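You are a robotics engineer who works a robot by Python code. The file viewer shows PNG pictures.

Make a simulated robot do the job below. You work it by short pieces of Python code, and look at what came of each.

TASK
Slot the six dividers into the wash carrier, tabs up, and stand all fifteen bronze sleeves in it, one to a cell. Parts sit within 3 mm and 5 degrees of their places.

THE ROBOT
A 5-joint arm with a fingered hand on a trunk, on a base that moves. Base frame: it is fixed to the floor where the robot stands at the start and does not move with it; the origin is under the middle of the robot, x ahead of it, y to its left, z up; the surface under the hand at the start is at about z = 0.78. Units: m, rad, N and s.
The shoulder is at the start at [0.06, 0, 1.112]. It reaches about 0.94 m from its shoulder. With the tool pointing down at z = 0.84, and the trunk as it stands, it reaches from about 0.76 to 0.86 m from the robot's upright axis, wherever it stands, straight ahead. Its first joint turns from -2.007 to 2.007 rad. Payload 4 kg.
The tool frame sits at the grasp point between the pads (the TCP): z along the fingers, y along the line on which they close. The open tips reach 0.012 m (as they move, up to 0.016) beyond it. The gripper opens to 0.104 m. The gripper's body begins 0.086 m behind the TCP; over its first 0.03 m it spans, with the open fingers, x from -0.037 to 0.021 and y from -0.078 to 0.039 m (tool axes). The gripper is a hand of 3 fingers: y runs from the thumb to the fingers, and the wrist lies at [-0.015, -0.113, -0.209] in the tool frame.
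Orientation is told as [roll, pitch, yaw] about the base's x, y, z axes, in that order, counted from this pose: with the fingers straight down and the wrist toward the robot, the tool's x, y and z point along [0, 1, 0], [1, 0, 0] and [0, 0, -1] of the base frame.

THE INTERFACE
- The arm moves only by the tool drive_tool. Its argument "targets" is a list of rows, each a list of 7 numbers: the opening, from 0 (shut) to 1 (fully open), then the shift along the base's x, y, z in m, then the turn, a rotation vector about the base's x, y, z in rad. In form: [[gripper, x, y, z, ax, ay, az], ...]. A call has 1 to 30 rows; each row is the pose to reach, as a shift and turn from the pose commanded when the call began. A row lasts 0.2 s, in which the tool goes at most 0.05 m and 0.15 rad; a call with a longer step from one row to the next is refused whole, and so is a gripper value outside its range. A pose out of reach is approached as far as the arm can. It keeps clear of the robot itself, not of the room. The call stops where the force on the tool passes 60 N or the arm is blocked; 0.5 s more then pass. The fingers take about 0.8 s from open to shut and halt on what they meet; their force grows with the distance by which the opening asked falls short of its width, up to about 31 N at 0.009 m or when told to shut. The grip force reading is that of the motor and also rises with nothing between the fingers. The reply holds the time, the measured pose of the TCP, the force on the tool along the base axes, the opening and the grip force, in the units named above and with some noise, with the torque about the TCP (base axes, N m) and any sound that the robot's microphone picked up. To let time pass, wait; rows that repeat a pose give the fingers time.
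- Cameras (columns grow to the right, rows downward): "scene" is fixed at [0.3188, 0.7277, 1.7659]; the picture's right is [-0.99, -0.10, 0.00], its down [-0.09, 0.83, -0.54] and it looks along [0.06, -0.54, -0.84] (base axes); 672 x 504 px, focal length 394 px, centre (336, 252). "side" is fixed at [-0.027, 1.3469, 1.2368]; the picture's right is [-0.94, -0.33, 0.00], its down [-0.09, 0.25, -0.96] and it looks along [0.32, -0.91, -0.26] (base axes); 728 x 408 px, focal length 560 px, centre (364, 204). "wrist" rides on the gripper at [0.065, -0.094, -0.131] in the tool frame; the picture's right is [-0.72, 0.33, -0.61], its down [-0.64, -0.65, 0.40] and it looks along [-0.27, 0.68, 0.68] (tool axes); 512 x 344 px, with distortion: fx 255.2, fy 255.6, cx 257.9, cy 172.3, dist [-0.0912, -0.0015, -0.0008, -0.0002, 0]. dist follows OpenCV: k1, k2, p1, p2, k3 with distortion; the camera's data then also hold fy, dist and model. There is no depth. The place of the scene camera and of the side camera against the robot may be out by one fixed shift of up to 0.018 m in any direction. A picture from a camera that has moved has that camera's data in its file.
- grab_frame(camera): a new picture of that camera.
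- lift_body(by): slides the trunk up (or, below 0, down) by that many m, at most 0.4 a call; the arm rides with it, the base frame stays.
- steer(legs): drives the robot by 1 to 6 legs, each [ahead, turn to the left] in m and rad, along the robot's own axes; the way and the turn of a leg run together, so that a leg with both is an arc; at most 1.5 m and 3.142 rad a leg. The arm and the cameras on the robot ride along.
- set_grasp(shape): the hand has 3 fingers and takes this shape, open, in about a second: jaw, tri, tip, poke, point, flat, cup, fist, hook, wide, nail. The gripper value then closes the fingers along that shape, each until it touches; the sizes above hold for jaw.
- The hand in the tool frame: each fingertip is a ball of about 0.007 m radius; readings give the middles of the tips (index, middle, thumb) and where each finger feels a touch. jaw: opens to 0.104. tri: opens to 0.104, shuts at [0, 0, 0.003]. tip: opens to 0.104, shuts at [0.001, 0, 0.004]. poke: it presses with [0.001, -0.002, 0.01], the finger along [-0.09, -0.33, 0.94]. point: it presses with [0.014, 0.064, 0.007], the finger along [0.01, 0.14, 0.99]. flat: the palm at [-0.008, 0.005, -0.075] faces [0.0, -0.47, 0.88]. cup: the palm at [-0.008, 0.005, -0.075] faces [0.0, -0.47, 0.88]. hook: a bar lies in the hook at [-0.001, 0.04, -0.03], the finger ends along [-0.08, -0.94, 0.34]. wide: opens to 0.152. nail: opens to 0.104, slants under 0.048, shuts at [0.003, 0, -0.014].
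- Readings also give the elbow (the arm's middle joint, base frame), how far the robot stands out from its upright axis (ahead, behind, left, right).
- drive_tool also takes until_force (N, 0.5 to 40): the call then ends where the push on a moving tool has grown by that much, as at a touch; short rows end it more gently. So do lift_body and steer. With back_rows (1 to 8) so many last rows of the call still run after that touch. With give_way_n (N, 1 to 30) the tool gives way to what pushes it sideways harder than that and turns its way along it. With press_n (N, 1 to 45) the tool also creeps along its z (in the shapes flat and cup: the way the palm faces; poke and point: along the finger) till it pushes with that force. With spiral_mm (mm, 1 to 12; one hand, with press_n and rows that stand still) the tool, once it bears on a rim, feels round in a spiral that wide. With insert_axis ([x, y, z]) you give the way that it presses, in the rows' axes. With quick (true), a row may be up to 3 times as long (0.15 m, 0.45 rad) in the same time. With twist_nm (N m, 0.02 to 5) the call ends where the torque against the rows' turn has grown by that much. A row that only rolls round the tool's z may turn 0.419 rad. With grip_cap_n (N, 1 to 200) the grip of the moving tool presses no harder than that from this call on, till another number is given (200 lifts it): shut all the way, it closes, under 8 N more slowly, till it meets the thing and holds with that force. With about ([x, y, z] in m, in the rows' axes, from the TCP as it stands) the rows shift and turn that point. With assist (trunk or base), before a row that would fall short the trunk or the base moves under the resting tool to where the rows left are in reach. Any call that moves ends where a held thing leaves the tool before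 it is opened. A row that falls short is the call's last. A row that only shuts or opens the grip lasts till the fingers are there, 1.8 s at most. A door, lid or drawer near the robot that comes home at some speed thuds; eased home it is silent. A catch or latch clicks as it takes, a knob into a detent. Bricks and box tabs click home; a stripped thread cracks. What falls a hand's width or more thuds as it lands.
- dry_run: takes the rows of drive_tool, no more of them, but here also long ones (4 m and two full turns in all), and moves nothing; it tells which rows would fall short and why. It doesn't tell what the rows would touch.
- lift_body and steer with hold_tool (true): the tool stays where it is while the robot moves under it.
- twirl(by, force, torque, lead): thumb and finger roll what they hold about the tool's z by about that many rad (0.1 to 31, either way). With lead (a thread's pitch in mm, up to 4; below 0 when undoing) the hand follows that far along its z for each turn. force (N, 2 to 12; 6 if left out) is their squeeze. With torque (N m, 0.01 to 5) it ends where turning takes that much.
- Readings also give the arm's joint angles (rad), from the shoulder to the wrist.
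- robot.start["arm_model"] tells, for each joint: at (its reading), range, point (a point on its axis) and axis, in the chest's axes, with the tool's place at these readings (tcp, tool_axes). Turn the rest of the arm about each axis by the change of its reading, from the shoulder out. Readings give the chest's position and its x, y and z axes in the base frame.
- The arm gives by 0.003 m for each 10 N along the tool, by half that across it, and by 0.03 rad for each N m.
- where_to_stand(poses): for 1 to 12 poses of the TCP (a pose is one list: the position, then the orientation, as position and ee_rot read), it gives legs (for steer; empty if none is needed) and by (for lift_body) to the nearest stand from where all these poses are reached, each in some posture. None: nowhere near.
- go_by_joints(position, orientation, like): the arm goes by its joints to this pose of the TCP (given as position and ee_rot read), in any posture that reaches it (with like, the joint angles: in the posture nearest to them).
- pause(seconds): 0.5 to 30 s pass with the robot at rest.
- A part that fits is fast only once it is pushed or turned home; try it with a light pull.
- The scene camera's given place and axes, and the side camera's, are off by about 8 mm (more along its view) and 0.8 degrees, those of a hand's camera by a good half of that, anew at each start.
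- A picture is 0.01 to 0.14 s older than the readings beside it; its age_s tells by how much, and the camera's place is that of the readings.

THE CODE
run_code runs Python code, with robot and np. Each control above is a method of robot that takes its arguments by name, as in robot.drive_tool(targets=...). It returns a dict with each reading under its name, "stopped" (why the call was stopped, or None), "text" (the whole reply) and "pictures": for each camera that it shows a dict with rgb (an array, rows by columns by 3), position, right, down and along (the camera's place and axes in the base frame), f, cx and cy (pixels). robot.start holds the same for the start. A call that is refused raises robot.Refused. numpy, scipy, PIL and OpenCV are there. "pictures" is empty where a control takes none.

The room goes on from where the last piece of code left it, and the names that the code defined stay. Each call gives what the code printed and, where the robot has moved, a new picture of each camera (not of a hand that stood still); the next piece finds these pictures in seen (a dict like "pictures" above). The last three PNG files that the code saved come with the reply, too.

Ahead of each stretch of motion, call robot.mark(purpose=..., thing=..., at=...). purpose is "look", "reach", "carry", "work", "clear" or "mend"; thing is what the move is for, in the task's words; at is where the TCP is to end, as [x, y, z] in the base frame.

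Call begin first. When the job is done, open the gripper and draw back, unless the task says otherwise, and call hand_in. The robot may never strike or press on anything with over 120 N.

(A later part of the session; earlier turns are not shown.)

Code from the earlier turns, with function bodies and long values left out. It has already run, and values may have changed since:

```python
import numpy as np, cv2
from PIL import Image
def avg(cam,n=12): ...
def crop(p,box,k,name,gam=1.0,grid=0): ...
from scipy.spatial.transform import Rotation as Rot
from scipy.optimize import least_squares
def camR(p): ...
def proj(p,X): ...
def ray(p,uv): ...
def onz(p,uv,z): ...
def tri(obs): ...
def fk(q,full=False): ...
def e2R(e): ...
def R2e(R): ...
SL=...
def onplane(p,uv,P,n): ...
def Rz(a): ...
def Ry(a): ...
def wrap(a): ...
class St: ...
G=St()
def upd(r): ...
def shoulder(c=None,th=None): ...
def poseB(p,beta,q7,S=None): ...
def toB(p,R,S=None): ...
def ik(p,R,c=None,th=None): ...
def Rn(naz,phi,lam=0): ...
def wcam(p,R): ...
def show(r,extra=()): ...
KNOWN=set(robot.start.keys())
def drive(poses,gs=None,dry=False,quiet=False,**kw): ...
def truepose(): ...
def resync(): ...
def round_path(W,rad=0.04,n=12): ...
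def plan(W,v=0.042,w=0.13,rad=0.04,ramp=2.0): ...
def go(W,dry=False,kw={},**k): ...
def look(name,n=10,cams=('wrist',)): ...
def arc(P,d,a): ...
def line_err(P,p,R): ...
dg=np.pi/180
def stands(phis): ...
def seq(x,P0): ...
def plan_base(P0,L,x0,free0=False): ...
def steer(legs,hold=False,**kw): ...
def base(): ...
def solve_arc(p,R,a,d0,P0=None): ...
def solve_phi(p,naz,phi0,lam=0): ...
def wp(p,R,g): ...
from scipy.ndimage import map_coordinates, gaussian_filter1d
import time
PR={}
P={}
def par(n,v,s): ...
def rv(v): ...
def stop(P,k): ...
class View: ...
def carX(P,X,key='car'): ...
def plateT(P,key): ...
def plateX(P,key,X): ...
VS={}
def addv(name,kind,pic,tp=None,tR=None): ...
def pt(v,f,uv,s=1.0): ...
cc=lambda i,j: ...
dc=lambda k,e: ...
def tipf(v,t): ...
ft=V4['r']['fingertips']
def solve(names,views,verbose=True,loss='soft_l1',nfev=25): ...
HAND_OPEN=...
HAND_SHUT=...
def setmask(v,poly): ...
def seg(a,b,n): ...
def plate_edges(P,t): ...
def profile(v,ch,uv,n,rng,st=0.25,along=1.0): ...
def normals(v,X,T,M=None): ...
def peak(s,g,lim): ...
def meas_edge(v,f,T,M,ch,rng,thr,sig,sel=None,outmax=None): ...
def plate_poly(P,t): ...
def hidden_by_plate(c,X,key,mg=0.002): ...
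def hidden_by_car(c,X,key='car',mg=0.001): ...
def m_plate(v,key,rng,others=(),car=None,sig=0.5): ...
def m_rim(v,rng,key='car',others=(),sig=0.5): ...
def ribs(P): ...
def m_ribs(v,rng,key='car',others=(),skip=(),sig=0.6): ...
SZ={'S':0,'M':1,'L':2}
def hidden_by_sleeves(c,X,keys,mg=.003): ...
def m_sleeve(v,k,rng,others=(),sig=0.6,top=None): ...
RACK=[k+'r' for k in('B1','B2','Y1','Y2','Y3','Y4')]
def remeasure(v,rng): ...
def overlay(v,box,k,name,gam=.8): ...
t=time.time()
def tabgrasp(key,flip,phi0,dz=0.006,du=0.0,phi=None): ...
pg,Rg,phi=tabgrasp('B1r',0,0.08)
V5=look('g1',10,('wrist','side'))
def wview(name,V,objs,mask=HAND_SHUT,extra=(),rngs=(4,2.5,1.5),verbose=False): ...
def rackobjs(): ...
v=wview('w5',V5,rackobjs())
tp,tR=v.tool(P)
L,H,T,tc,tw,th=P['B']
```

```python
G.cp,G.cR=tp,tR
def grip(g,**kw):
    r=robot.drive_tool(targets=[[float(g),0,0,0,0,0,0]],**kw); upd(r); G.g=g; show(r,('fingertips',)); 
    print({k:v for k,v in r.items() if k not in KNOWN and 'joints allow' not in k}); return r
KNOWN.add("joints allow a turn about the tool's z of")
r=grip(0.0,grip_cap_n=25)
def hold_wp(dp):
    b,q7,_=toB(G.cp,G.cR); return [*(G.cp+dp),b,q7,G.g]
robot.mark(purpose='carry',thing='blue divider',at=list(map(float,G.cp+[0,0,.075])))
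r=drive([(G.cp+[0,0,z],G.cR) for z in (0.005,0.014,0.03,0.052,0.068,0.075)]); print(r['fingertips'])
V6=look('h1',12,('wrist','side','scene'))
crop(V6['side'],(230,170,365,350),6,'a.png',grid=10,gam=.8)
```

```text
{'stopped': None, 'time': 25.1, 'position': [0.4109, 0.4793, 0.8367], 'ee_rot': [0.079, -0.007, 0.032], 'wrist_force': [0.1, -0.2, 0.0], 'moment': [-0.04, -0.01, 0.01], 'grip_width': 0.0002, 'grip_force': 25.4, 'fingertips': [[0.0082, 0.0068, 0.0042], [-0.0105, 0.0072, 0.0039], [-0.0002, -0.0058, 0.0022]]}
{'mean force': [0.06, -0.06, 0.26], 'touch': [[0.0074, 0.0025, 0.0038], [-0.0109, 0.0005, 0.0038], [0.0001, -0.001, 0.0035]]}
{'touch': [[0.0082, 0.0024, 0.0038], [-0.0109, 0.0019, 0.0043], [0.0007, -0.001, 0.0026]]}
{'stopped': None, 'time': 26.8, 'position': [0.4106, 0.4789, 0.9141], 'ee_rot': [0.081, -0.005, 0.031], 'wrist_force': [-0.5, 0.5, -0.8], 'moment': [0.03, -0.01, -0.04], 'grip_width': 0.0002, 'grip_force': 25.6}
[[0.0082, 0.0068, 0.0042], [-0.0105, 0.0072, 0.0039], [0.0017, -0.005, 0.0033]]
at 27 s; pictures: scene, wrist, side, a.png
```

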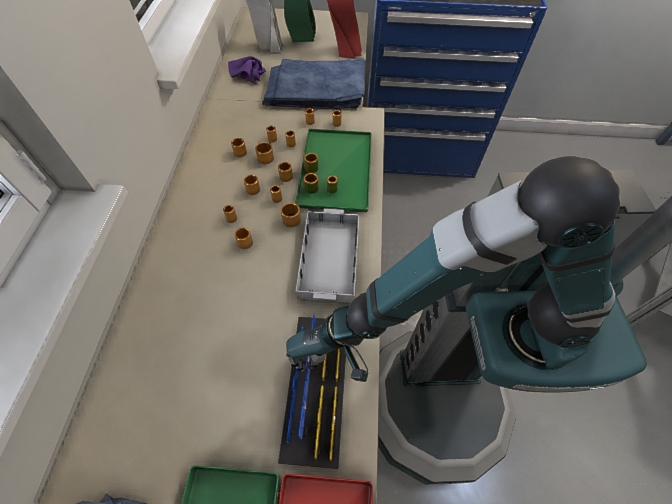

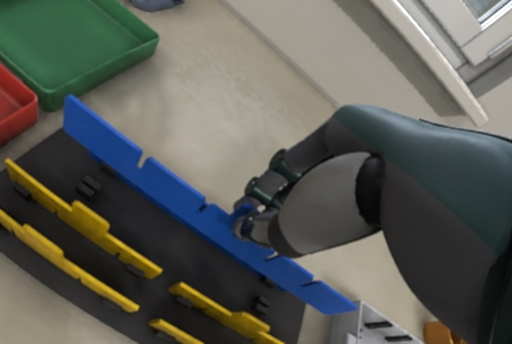

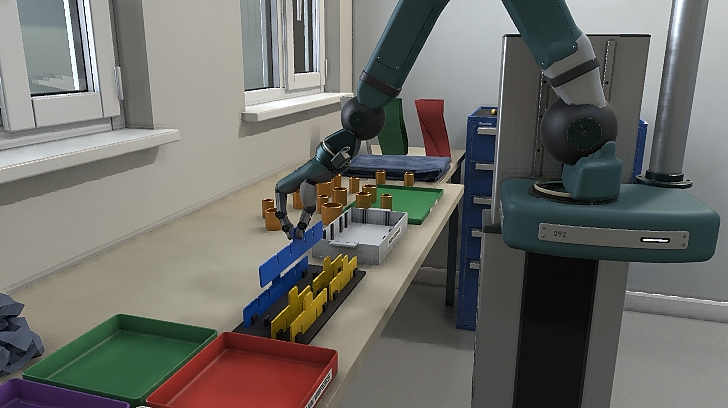

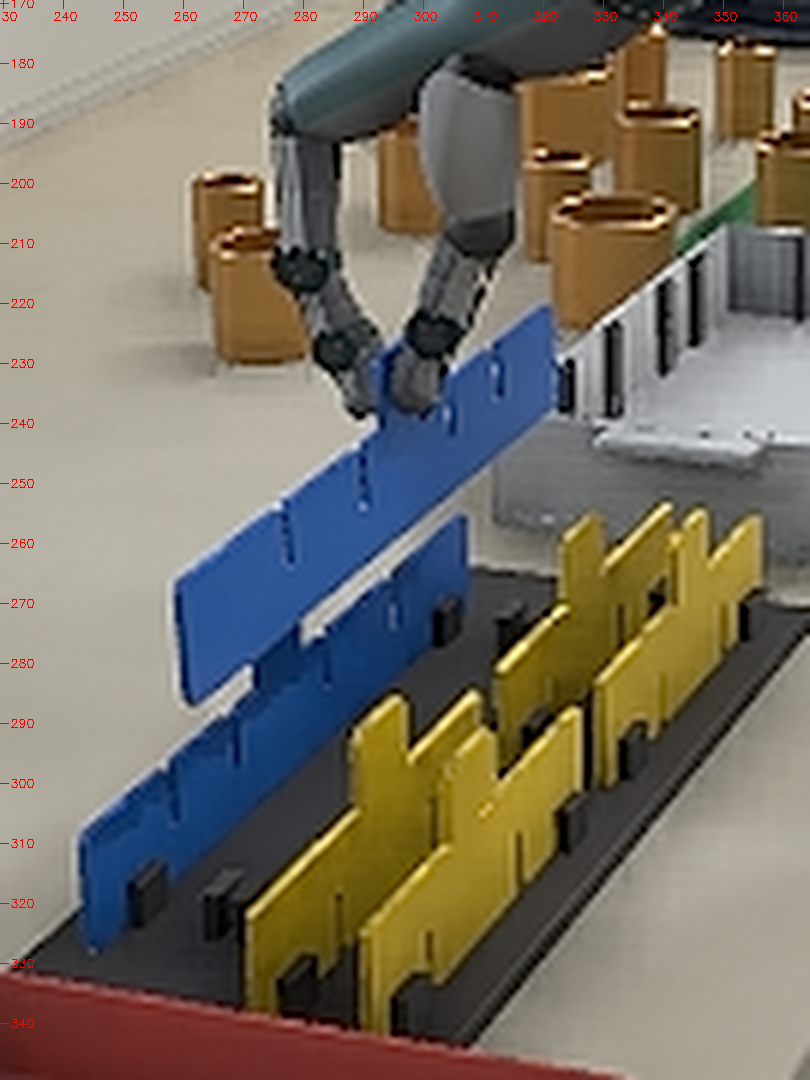

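```python
HAND_PINCH=np.array([(240,192),(250,176),(283,142),(330,112),(340,100),(512,130),(512,344),(425,344),(380,232),(335,250),(295,264),(255,250),(232,240),(230,222),(246,210)])
def T2pose(t,R):
    a=Rot.from_matrix(R).as_euler('ZYX'); return np.r_[t,a]
def fit_held(name,V,key,H,wobjs,others,car=None,extra=(),rngs=(4,2.5,1.5),cams=('side','scene'),sg=(.004,.004,.004,.03,.03,.08),fobjs=()):
    """H: (t,R) of the plate in the tool frame (first guess)"""
    v=wview(name,V,wobjs,HAND_PINCH,rngs=rngs); tp,tR=v.tool(P)
    par(key,T2pose(tp+tR@H[0],tR@H[1]),sg)
    v.objs.append(lambda v,g:m_plate(v,key,g,(),car)); vs=[v]
    for c in cams:
        u=addv(name+c,c,V[c]); u.objs=[lambda v,g:m_plate(v,key,min(g,2),others,car)]+list(fobjs); vs.append(u)
    for g in rngs:
        for u in vs: remeasure(u,g)
        solve(['v'+name,key]+list(extra),vs,loss='cauchy',nfev=6,verbose=g==rngs[-1])
    tp,tR=v.tool(P); t,R=plateT(P,key); print(key,P[key],'sd',G.sd[key],'view',P['v'+name])
    return (tR.T@(t-tp),tR.T@R),vs
t,R=plateT(P,'B1r'); H0=(tR.T@(t-tp),tR.T@R)
RACK.remove('B1r')
def rackobjs(held=()): return [lambda v,g,k=k,o=[o for o in RACK if o!=k]+list(held):m_plate(v,k,g,[x for x in o if x in P]) for k in RACK]
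H1,vs=fit_held('w6',V6,'B1a',H0,rackobjs(['B1a'])+[m_rim,m_ribs],RACK)
def dH(A,B): print('in-hand change',(B[0]-A[0])*1000,'mm',Rot.from_matrix(B[1]@A[1].T).as_rotvec())
dH(H0,H1)
overlay(vs[0],(0,80,420,344),3,'a.png'); overlay(vs[1],(240,200,340,300),8,'b.png'); overlay(vs[2],(270,305,350,450),7,'c.png')
```

```text
{'w6': (162, 0.28)}
{'w6': (211, 0.32), 'w6side': (70, 0.39), 'w6scene': (56, 0.49)}
B1a [0.4102 0.4872 0.8651 1.6009 0.0008 0.0398] sd [0.0001 0.0002 0.0002 0.001  0.0019 0.0044] view [ 0.0001 -0.0005  0.0008  0.0016 -0.0007 -0.0015]
in-hand change [ 0.1635 -1.3251 -0.2754] mm [ 0.043  -0.0027  0.0033]
at 27 s; pictures: a.png, b.png, c.png
```

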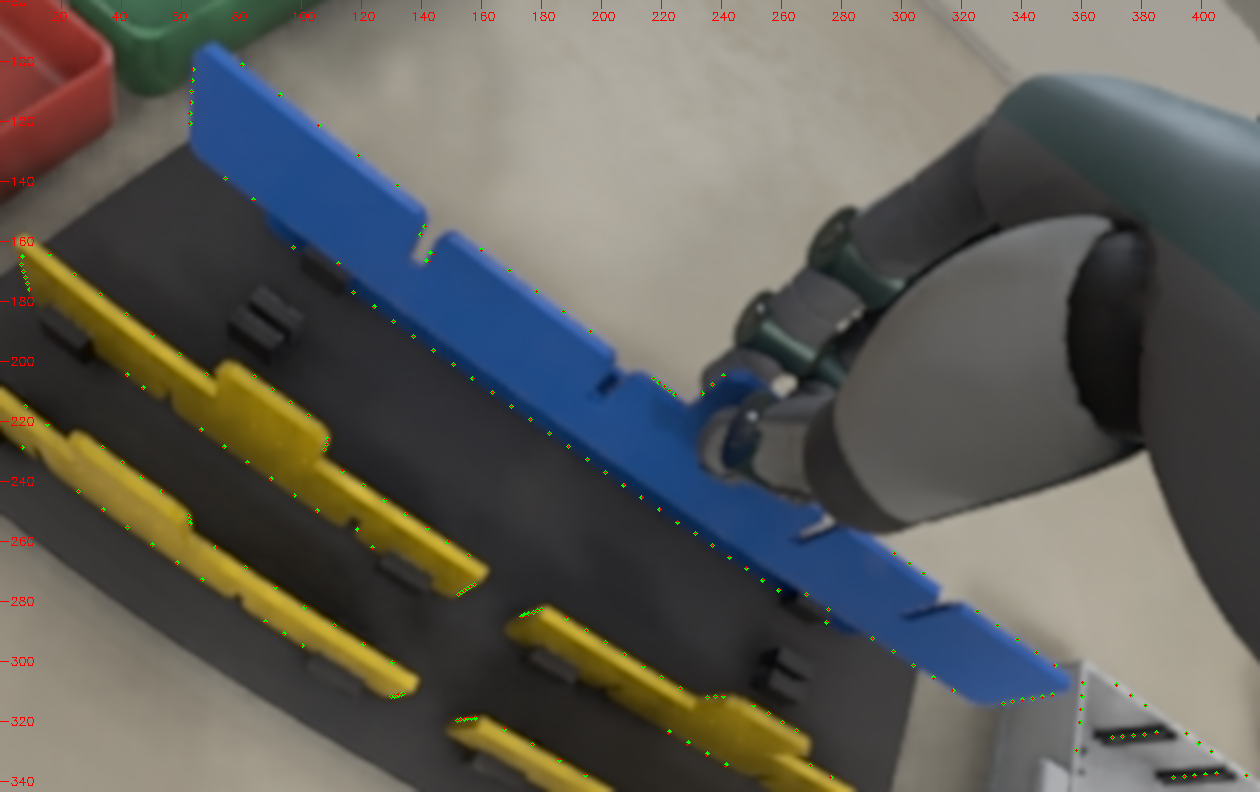

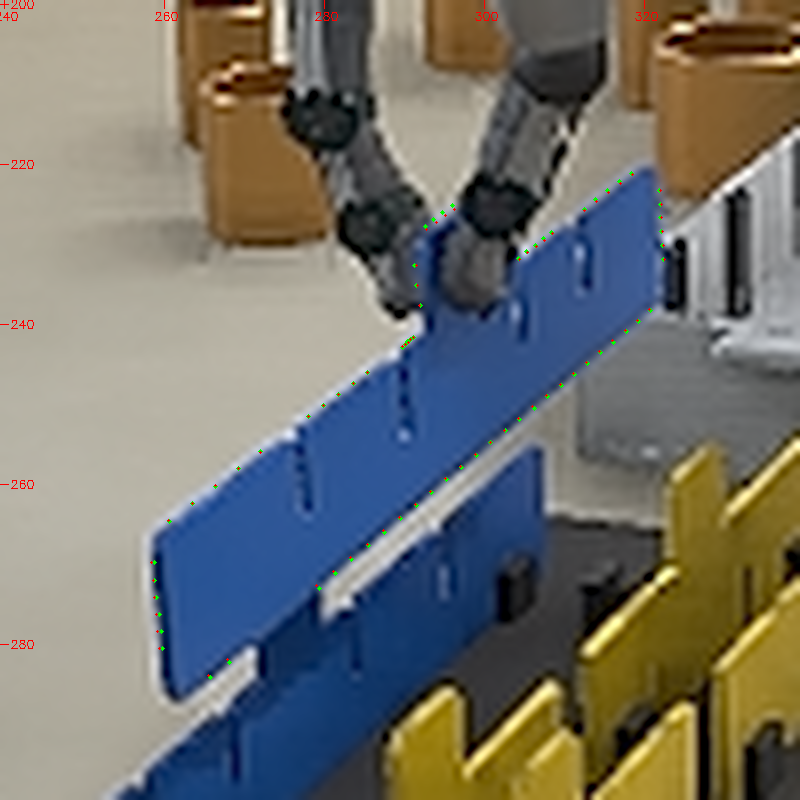

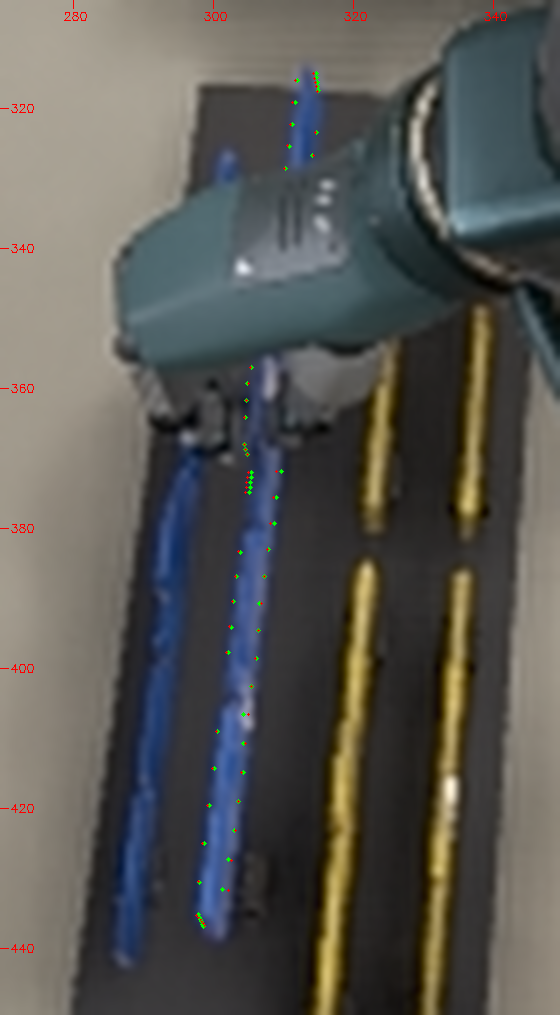

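```python
def slot_pose(t,i,zb,tilt=0.,lean=0.):
    if t=='B': X=carX(P,[P['gx'][i],0,0])[0]; yaw=P['car'][2]+np.pi/2
    else: X=carX(P,[0,P['gy'][i],0])[0]; yaw=P['car'][2]
    X[2]=zb; return X,rv([0,0,yaw])@rv([0,tilt,0])@rv([lean,0,0])
def tool_for(T,H):
    R=T[1]@H[1].T; return T[0]-R@H[0],R
def place_pose(t,i,zb,H,lean=0.):
    f=lambda x:[line_err(base(),*tool_for(slot_pose(t,i,zb,x[0],lean),H))[0]]
    x=least_squares(f,[0.]).x[0]; return (*tool_for(slot_pose(t,i,zb,x,lean),H),x)
G.cp,G.cR=vs[0].tool(P)
pp,Rp=tool_for(slot_pose('B',0,0.835),H1); print(pp,R2e(Rp))
d,Pb=solve_arc(pp,Rp,-0.10,-0.36)
robot.mark(purpose='carry',thing='blue divider',at=list(map(float,pp)))
r=steer([[d,-0.10]])
print(line_err(base(),pp,Rp),place_pose('B',0,0.835,H1))
```

```text
[0.4433 0.121  0.8835] [ 0.0832 -0.0466  0.0323]
arc -0.3584 -0.1 -> [-0.0039 -0.0202] 92.5 err,r,J1 [0.     0.3308 1.4785] mid x -0.016
{'stopped': None, 'time': 29.2, 'position': [0.4554, 0.0791, 0.9137], 'ee_rot': [0.081, -0.006, -0.07], 'wrist_force': [-0.3, 0.4, 0.7], 'moment': [-0.02, -0.02, -0.01], 'grip_width': 0.0002, 'grip_force': 25.2, 'robot x, y, heading': [-0.002, -0.0194, 1.612], 'chest position': [-0.0043, -0.0179, 1.1114], 'joint angles': [1.578, 0.349, 0.0, 2.318, 0.0, -0.182, 0.133]}
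planned [-0.0039 -0.0202  1.6145] got [-0.0043 -0.0179  1.1114] 1.6123098462394987
(np.float64(0.002364591746479308), np.float64(0.3307728763228325), np.float64(1.4834607870662984)) (array([0.4433, 0.1211, 0.8835]), array([[-0.0361,  0.9984,  0.0438],
       [ 0.9962,  0.0325,  0.0809],
       [ 0.0794,  0.0466, -0.9958]]), np.float64(0.003680883597270217))
at 29 s; pictures: scene, wrist, side
```

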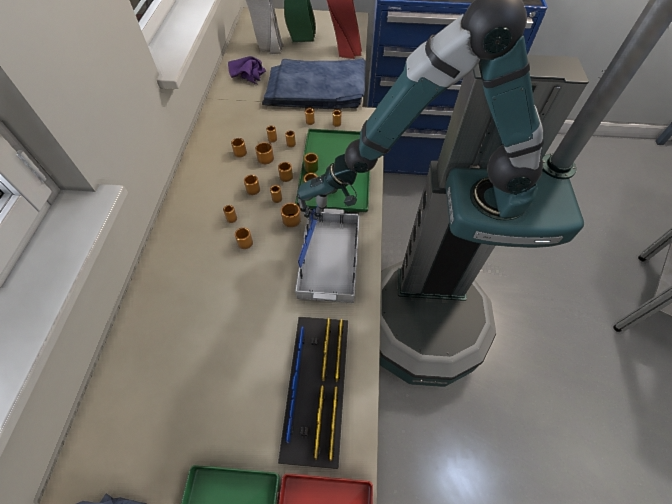

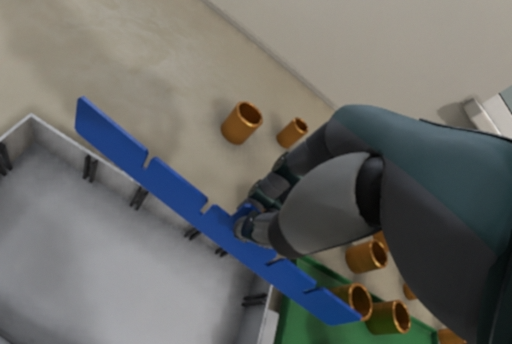

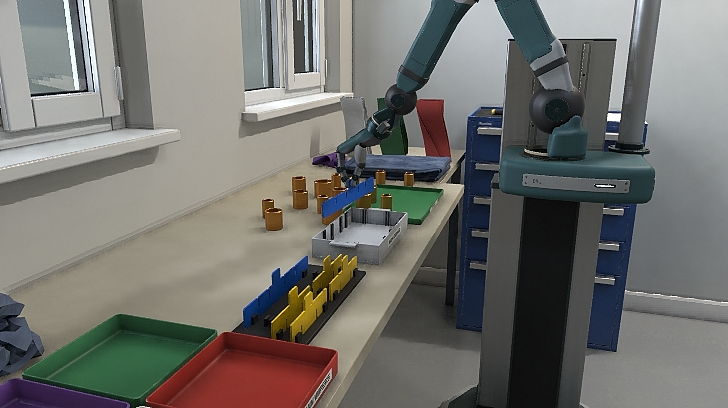

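```python
print(r['fingertips'],r.get('touch'))
V7=look('h2',12,('wrist','side','scene'))
def carobjs(oth): return [lambda v,g:m_rim(v,g,others=[k for k in oth if k in P]),lambda v,g:m_ribs(v,g,others=[k for k in oth if k in P])]
def refit_pts(name,V,H,t,pts):
    v=addv(name,'wrist',V['wrist'],V['tp'],V['tR']); tp,tR=v.tool(P); par('tmp',T2pose(tp+tR@H[0],tR@H[1]),(.004,.004,.004,.05,.1,.1))
    L,Hh=P[t][:2]
    for X,uv in pts: v.pts.append((lambda P,X=X:plateX(P,'tmp',X),np.array(uv,float),1.))
    solve(['tmp'],[v]); tt,R=plateT(P,'tmp'); return tR.T@(tt-tp),tR.T@R
L,H,T,tc,tw,th=P['B']
Hg=refit_pts('w7',V7,H1,'B',[([L/2,0,H],(80,97)),([-L/2,0,H],(361,317.5)),([tc+tw/2,0,H+th],(246,204))])
H2,vs=fit_held('w7',V7,'B1b',Hg,carobjs(['B1b'])+[lambda v,g,k=k:m_sleeve(v,k,g) for k in('M6','S7')],[],car='car')
dH(H1,H2)
overlay(vs[0],(0,80,420,344),3,'a.png'); overlay(vs[1],(300,140,410,250),8,'b.png'); overlay(vs[2],(280,180,360,305),7,'c.png')
```

```text
[[0.0047, 0.0077, 0.0042], [-0.0123, 0.0063, 0.004], [0.0, -0.0047, 0.0027]] [[0.0066, 0.0029, 0.0044], [-0.012, 0.0006, 0.0029], [-0.0002, 0.0, 0.0029]]
{'w7': (6, 0.05)}
{'w7': (76, 0.28)}
{'w7': (141, 0.26), 'w7side': (77, 0.41), 'w7scene': (47, 0.35)}
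B1b [0.4548 0.0844 0.8648 1.4335 0.0419 0.0636] sd [0.0002 0.0002 0.0002 0.0013 0.0021 0.0039] view [ 0.0006  0.0006  0.0006  0.002  -0.0005 -0.0009]
in-hand change [-2.586  -0.3569  0.3557] mm [ 0.0192 -0.04    0.0682]
at 29 s; pictures: a.png, b.png, c.png
```

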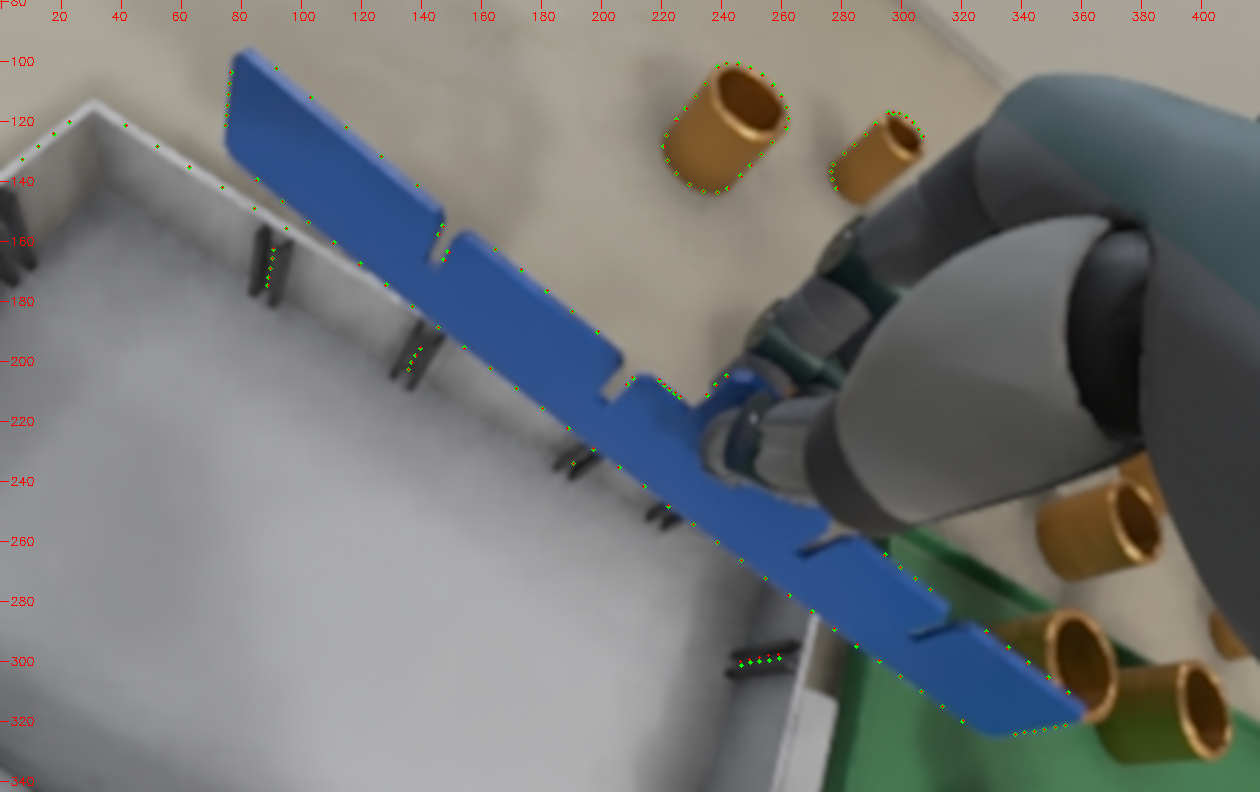

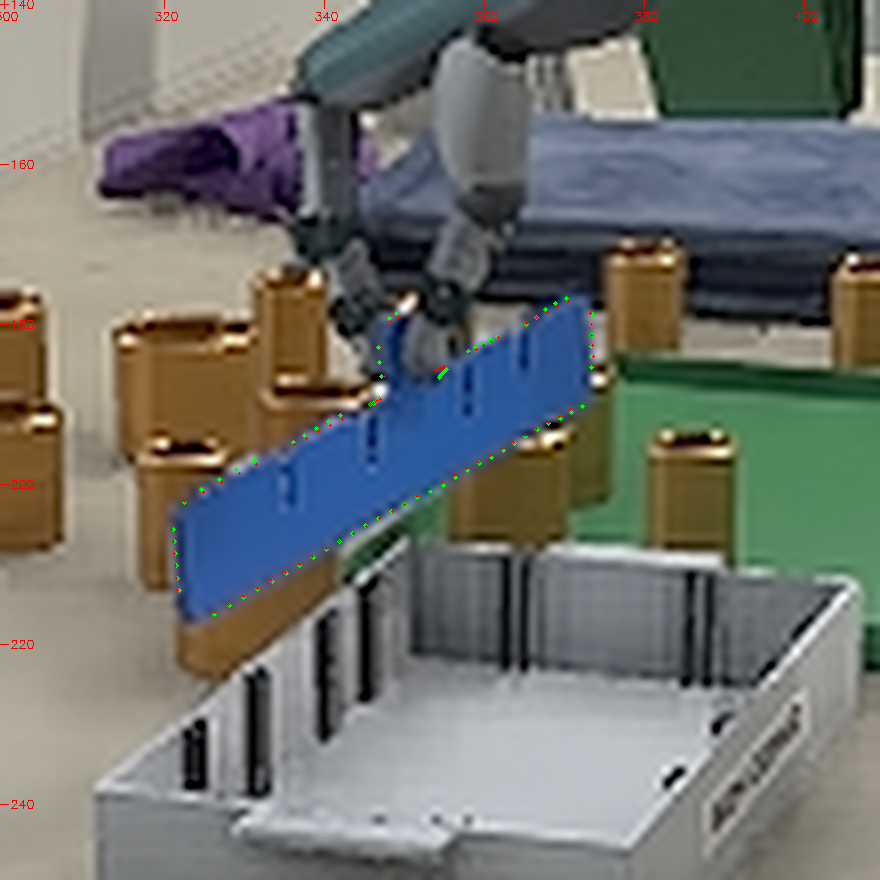

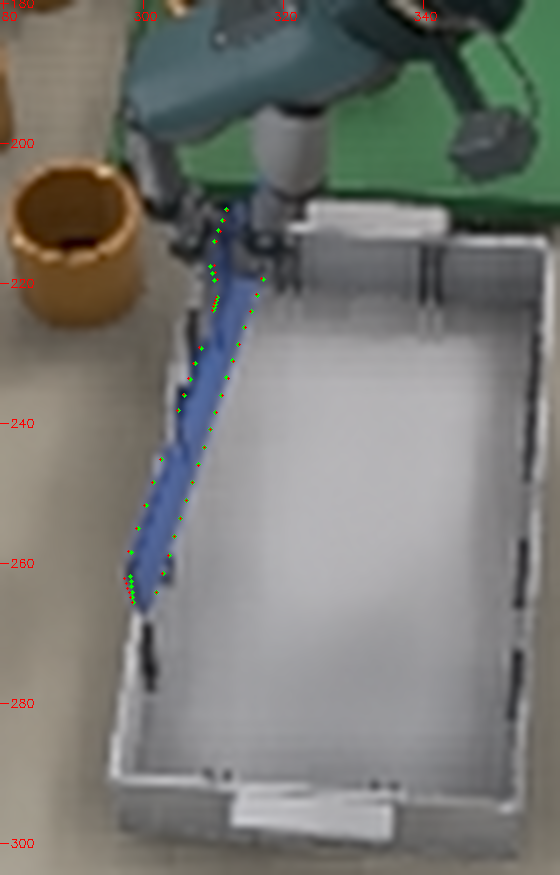

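```python
G.cp,G.cR=vs[0].tool(P)
pp,Rp=tool_for(slot_pose('B',0,0.835),H2); print(pp,R2e(Rp),line_err(base(),pp,Rp)); print(place_pose('B',0,0.835,H2))
solve_arc(pp,Rp,0,0)
for n,V in (('V7',V7['wrist']),('seen',seen['wrist'])):
    a=V['rgb'].astype(float); m=(a[...,2]-a[...,0]>35); m[:60]=0; m[:,120:]=0; ys,xs=np.nonzero(m); print(n,xs.mean(),ys.mean())
```

```text
[0.4429 0.1216 0.8838] [ 0.1193 -0.0726  0.0984] (np.float64(0.05158508365725553), np.float64(0.3270959057591026), np.float64(1.528791731955918))
(array([0.4427, 0.1258, 0.8843]), array([[-0.1063,  0.9924,  0.0625],
       [ 0.9937,  0.1038,  0.0418],
       [ 0.035 ,  0.0665, -0.9972]]), np.float64(0.08425608743271072))
arc -0.0526 0 -> [-0.0021 -0.0705] 92.4 err,r,J1 [0.     0.3335 1.3704] mid x -0.003
V7 98.05058365758755 129.5508615897721
seen 98.05660377358491 129.56992230854607
at 29 s; pictures: none, as the robot has not moved
```

```python
robot.mark(purpose='carry',thing='blue divider',at=list(map(float,pp)))
r=steer([[-0.0526,0]],until_force=15); print(r['fingertips'])
pp,Rp,tl=place_pose('B',0,0.838,H2); print(tl)
r=go([wp(pp+[0,-0.01,0.025],Rp,0),wp(pp,Rp,0)],v=0.025,w=0.06,rad=0.03); print(r['fingertips'])
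V8=look('h3',12,('wrist','side','scene'))
H3,vs=fit_held('w8',V8,'B1c',H2,carobjs(['B1c'])+[lambda v,g,k=k:m_sleeve(v,k,g) for k in('M6','S7')],[],car='car')
dH(H2,H3)
def ends(key,t,i):
    L=P[t][0]; X=plateX(P,key,[[-L/2,0,0],[L/2,0,0]]); T=slot_pose(t,i,P['ztop'][0]); E=(X-T[0])@T[1]-[[-L/2,0,0],[L/2,0,0]]
    print('ends vs guide (along, across, over rim) mm',(E*1000).round(1).tolist(),'lean',round(P[key][5],3)); return E
ends('B1c','B',0)
overlay(vs[0],(0,80,420,344),3,'a.png'); overlay(vs[1],(300,160,410,270),8,'b.png'); overlay(vs[2],(280,190,360,305),8,'c.png')
```

```text
{'stopped': None, 'time': 30.9, 'position': [0.4579, 0.0269, 0.9134], 'ee_rot': [0.081, -0.006, -0.071], 'wrist_force': [-0.7, -0.1, -0.3], 'moment': [0.0, 0.02, 0.01], 'grip_width': 0.0002, 'grip_force': 24.8, 'robot x, y, heading': [-0.0056, -0.0702, 1.613], 'chest position': [-0.0038, -0.0694, 1.112], 'joint angles': [1.578, 0.349, 0.0, 2.318, 0.0, -0.182, 0.133]}
planned [-0.0021 -0.0705  1.6123] got [-0.0038 -0.0694  1.112 ] 1.61211000920805
[[0.0047, 0.0077, 0.0042], [-0.0123, 0.0063, 0.004], [0.0, -0.0047, 0.0027]]
0.0024007092563458556
{'touch': [[0.005, 0.0018, 0.0028], [-0.0115, 0.0014, 0.0034], [-0.0004, -0.0007, 0.0032]]}
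{'stopped': None, 'time': 33.3, 'position': [0.4456, 0.1191, 0.8852], 'ee_rot': [0.115, -0.069, 0.097], 'wrist_force': [0.2, -0.2, -0.9], 'moment': [-0.01, -0.02, -0.02], 'grip_width': 0.0002, 'grip_force': 25.1}
[[0.0049, 0.0063, 0.0038], [-0.0123, 0.0063, 0.004], [0.0, -0.0047, 0.0027]]
{'w8': (35, 0.39)}
{'w8': (96, 0.23), 'w8side': (72, 0.3), 'w8scene': (62, 0.28)}
B1c [0.4458 0.1276 0.8365 1.6119 0.0003 0.0049] sd [0.0002 0.0003 0.0003 0.0014 0.0023 0.0038] view [ 0.0002  0.0015 -0.0001  0.0018 -0.0005  0.0018]
in-hand change [ 0.1001 -0.3631 -0.437 ] mm [ 0.0023  0.0069 -0.0094]
ends vs guide (along, across, over rim) mm [[-2.5, -3.3, 11.3], [-2.5, -0.5, 11.2]] lean 0.005
at 33 s; pictures: scene, wrist, side, a.png, b.png, c.png
```

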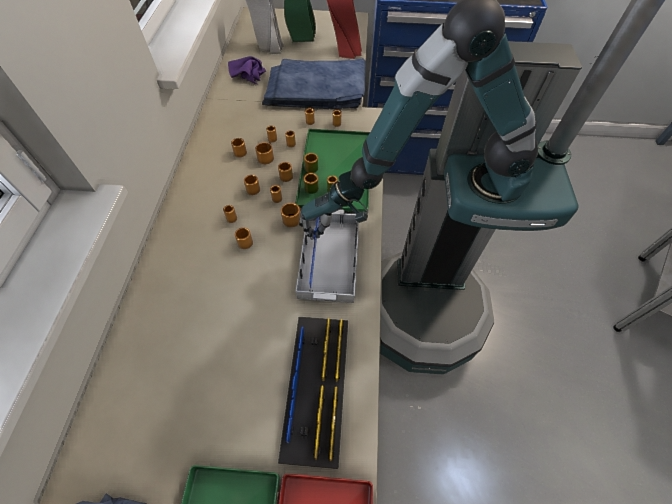

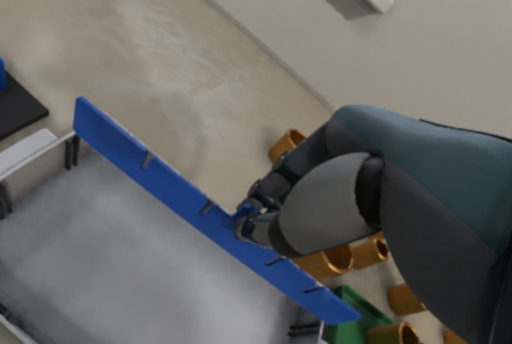

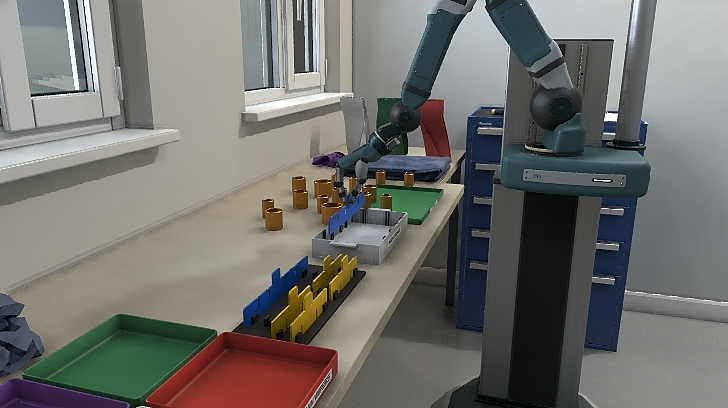

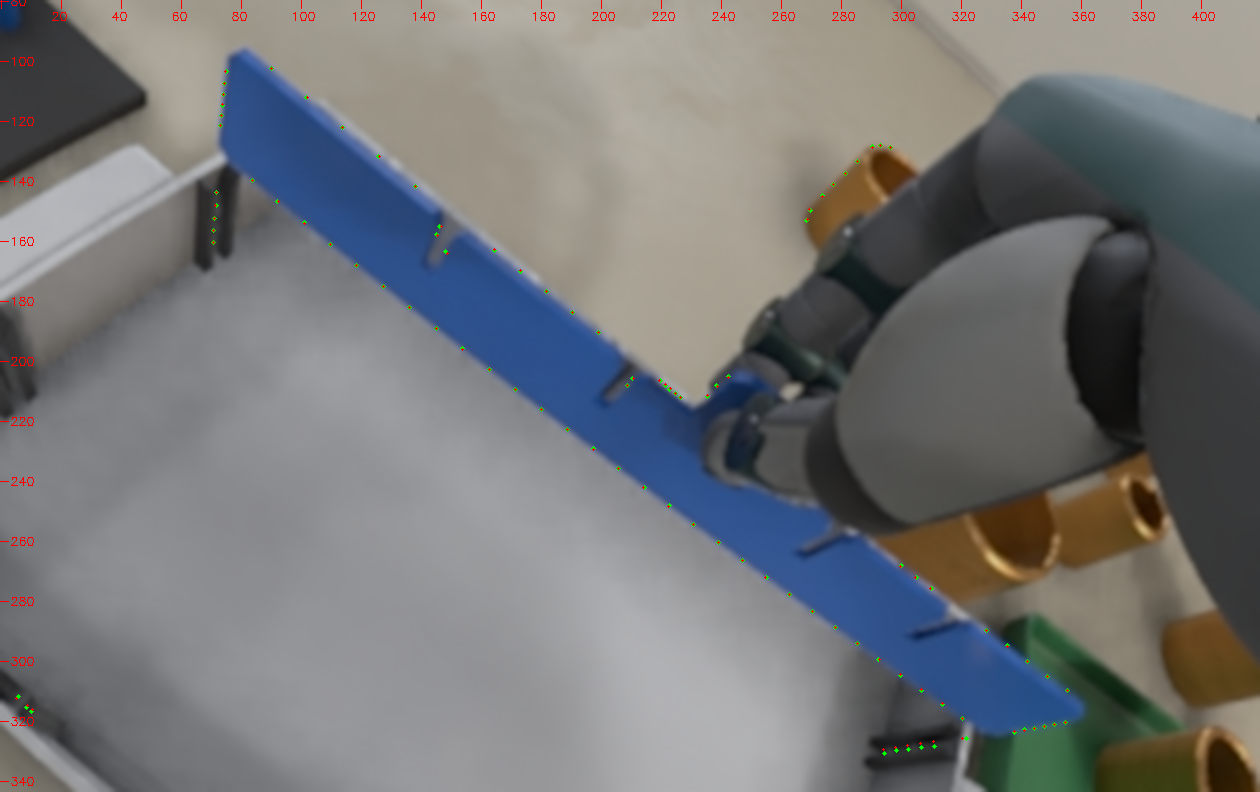

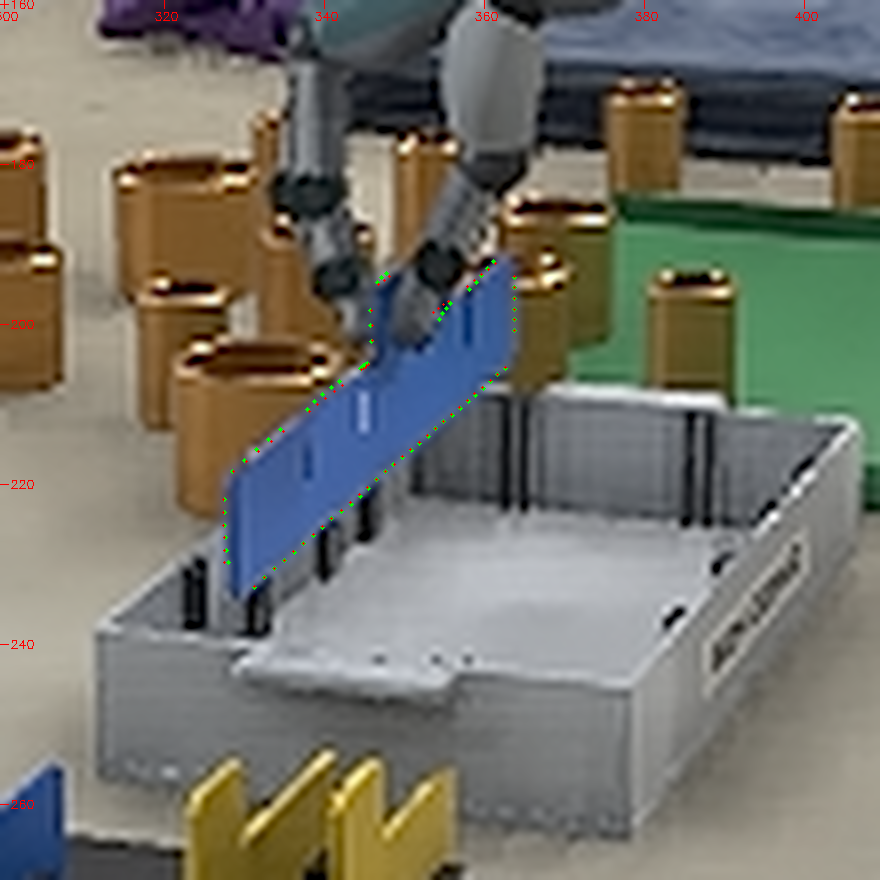

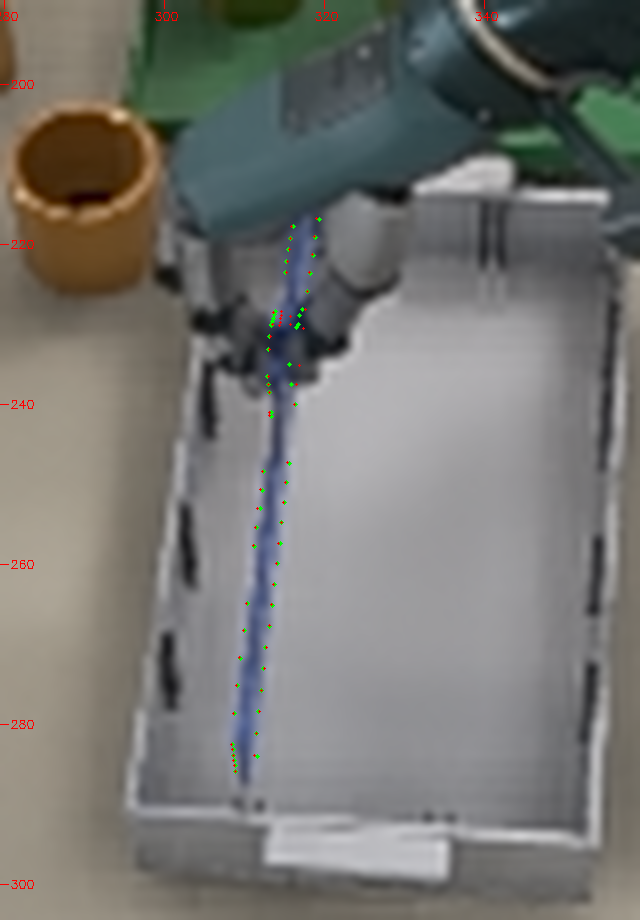

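```python
def m_rim(v,rng,key='car',others=(),sig=0.5):
    def f(P):
        a,b=P['cdim'][:2]/2
        return carX(P,np.vstack([seg((e*a,-b+.006,0),(e*a,b-.006,0),24) for e in(-1,1)]+[seg((s*.037,e*b,0),(s*(a-.006),e*b,0),6) for e in(-1,1) for s in(-1,1)]),key)
    T=np.array([[0,1,0]]*48+[[1,0,0]]*24,float)@Rz(P[key][2]).T; X=f(P); uv,n,ok=normals(v,X,T); c=v.cam(P)[0]
    for k in others: ok&=~hidden_by_plate(c,X,k,.003)
    hw=np.maximum(1.4,np.abs(((v.proj(P,X+np.cross(T,[0,0,1.])*.0015)-uv)*n).sum(1)))
    s,I=profile(v,'g',uv,n,rng+8); g=gaussian_filter1d(I,2,axis=1,order=1)/.25; mid=np.zeros(len(X))
    for i in np.where(ok)[0]:
        sc_=np.minimum(np.interp(s-hw[i],s,g[i]),-np.interp(s+hw[i],s,g[i])); o=s[np.argmax(np.where(np.abs(s)<=rng,sc_,-1e9))]
        a1,b1,k1=peak(s-o+hw[i],g[i:i+1],1.3); a2,b2,k2=peak(s-o-hw[i],-g[i:i+1],1.3)
        ok[i]=k1[0] and k2[0] and min(b1[0],b2[0])>3.5 and min(b1[0],b2[0])>.2*max(b1[0],b2[0]); mid[i]=o+(a1[0]+a2[0])/2
    i=np.where(ok)[0]
    if len(i): v.meas.append((f,i,uv[i]+n[i]*mid[i,None],n[i],sig))
def m_rimout(v,rng,key='car',others=(),sig=0.6):
    # outer top edge of walls seen from inside (bright rim against the table)
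    def f(P):
        a,b=P['cdim'][:2]/2+P['wall'][0]/2
        return carX(P,np.vstack([seg((e*a,-b+.006,0),(e*a,b-.006,0),24) for e in(-1,1)]+[seg((s*.037,e*b,0),(s*(a-.006),e*b,0),6) for e in(-1,1) for s in(-1,1)]),key)
    M=np.array([[-1,0,0]]*24+[[1,0,0]]*24+[[0,-1,0]]*12+[[0,1,0]]*12,float)@Rz(P[key][2]).T; X=f(P); c=v.cam(P)[0]
    sel=((c-X)*M).sum(1)<-0.003
    for k in others: sel&=~hidden_by_plate(c,X,k,.003)
    v.ch['b']=v.pic['f32'][...,2]
    meas_edge(v,f,np.cross(M,[0,0,1.]),M,'b',rng,5,sig,sel)
par('wall',[0.003],[.001])
def carobjs(oth): return [lambda v,g:m_rim(v,g,others=[k for k in oth if k in P]),lambda v,g:m_ribs(v,g,others=[k for k in oth if k in P]),lambda v,g:m_rimout(v,g,others=[k for k in oth if k in P])]
VS['w8'].objs.append(lambda v,g:m_rimout(v,g,others=['B1c'])); VS['w7'].objs.append(lambda v,g:m_rimout(v,g,others=['B1b']))
for n in('w1','w2'): VS[n].objs.append(m_rimout)
for n in('w1','w2','w7','w8'): remeasure(VS[n],2)
for n in('sc','sd','w0','w3','w4'): VS[n].pts=[(f,u,s_*(1 if n=='w4' and i>=len(VS[n].pts)-2 else 3)) for i,(f,u,s_) in enumerate(VS[n].pts)]
t=time.time(); solve([k for k in P if k!='tmp'],list(VS.values()),loss='cauchy',nfev=4); print(time.time()-t)
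for k in ('scene','side','he','car','ztop','cdim','gx','gy','rib','wall','B','Bs','Y','zt','zr','B1c','vw8'): print(k,P[k],G.sd[k])
ends('B1c','B',0)
overlay(VS['w8'],(0,80,420,344),3,'a.png')
crop(V8['wrist'],(40,110,110,180),12,'b.png',gam=.7,grid=10); crop(V8['wrist'],(280,290,350,344),12,'c.png',gam=.7,grid=10)
```

```text
{'sc': (882, 0.36), 'sd': (493, 0.25), 'w0': (133, 0.35), 'w1': (323, 0.2), 'w2': (312, 0.19), 'w3': (276, 0.22), 'w4': (261, 0.19), 'w5': (211, 0.19), 'w6': (211, 0.15), 'w6side': (70, 0.2), 'w6scene': (56, 0.29), 'w7': (155, 0.2), 'w7side': (77, 0.3), 'w7scene': (47, 0.23), 'w8': (100, 0.24), 'w8side': (72, 0.24), 'w8scene': (62, 0.32)}
12.65512752532959
scene [ 0.0051 -0.0016 -0.0124  0.0045  0.0036  0.0061] [0.0021 0.0016 0.0021 0.0017 0.002  0.0012]
side [ 0.0081  0.0008 -0.0084 -0.0005  0.0044 -0.001 ] [0.0019 0.0022 0.0016 0.0007 0.0018 0.0012]
he [-0.0047  0.0009  0.0034  0.0011  0.0019 -0.0097] [0.0006 0.0007 0.0008 0.0014 0.0011 0.0014]
car [0.4064 0.1274 0.0297] [0.0006 0.0007 0.0013]
ztop [0.8246] [0.0009]
cdim [0.1535 0.2677 0.04  ] [0.0003 0.0005 0.005 ]
gx [ 0.0377 -0.0252] [0.0002 0.0002]
gy [-0.083  -0.044   0.0197  0.0707] [0.0004 0.0003 0.0002 0.0003]
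rib [0.0037] [0.0001]
wall [0.0034] [0.0001]
B [ 0.2621  0.0346  0.0042 -0.0118  0.0289  0.0225] [0.0006 0.0002 0.0001 0.0001 0.0003 0.0003]
Bs [-0.0826 -0.0435  0.0198  0.0706] [0.0003 0.0002 0.0002 0.0002]
Y [0.1486 0.0343 0.004  0.006  0.0294 0.0221] [0.0004 0.0003 0.0001 0.0001 0.0003 0.0002]
zt [0.7798] [0.001]
zr [0.7868] [0.001]
B1c [ 0.4463  0.127   0.8357  1.6111 -0.0002  0.0008] [0.0006 0.0007 0.0009 0.0018 0.0024 0.0053]
vw8 [-0.0002  0.0012 -0.0002  0.0015  0.0002  0.0016] [0.0005 0.0005 0.0005 0.0017 0.0016 0.0013]
ends vs guide (along, across, over rim) mm [[-1.6, -3.5, 11.1], [-1.6, -0.7, 11.1]] lean 0.001
at 33 s; pictures: a.png, b.png, c.png
```

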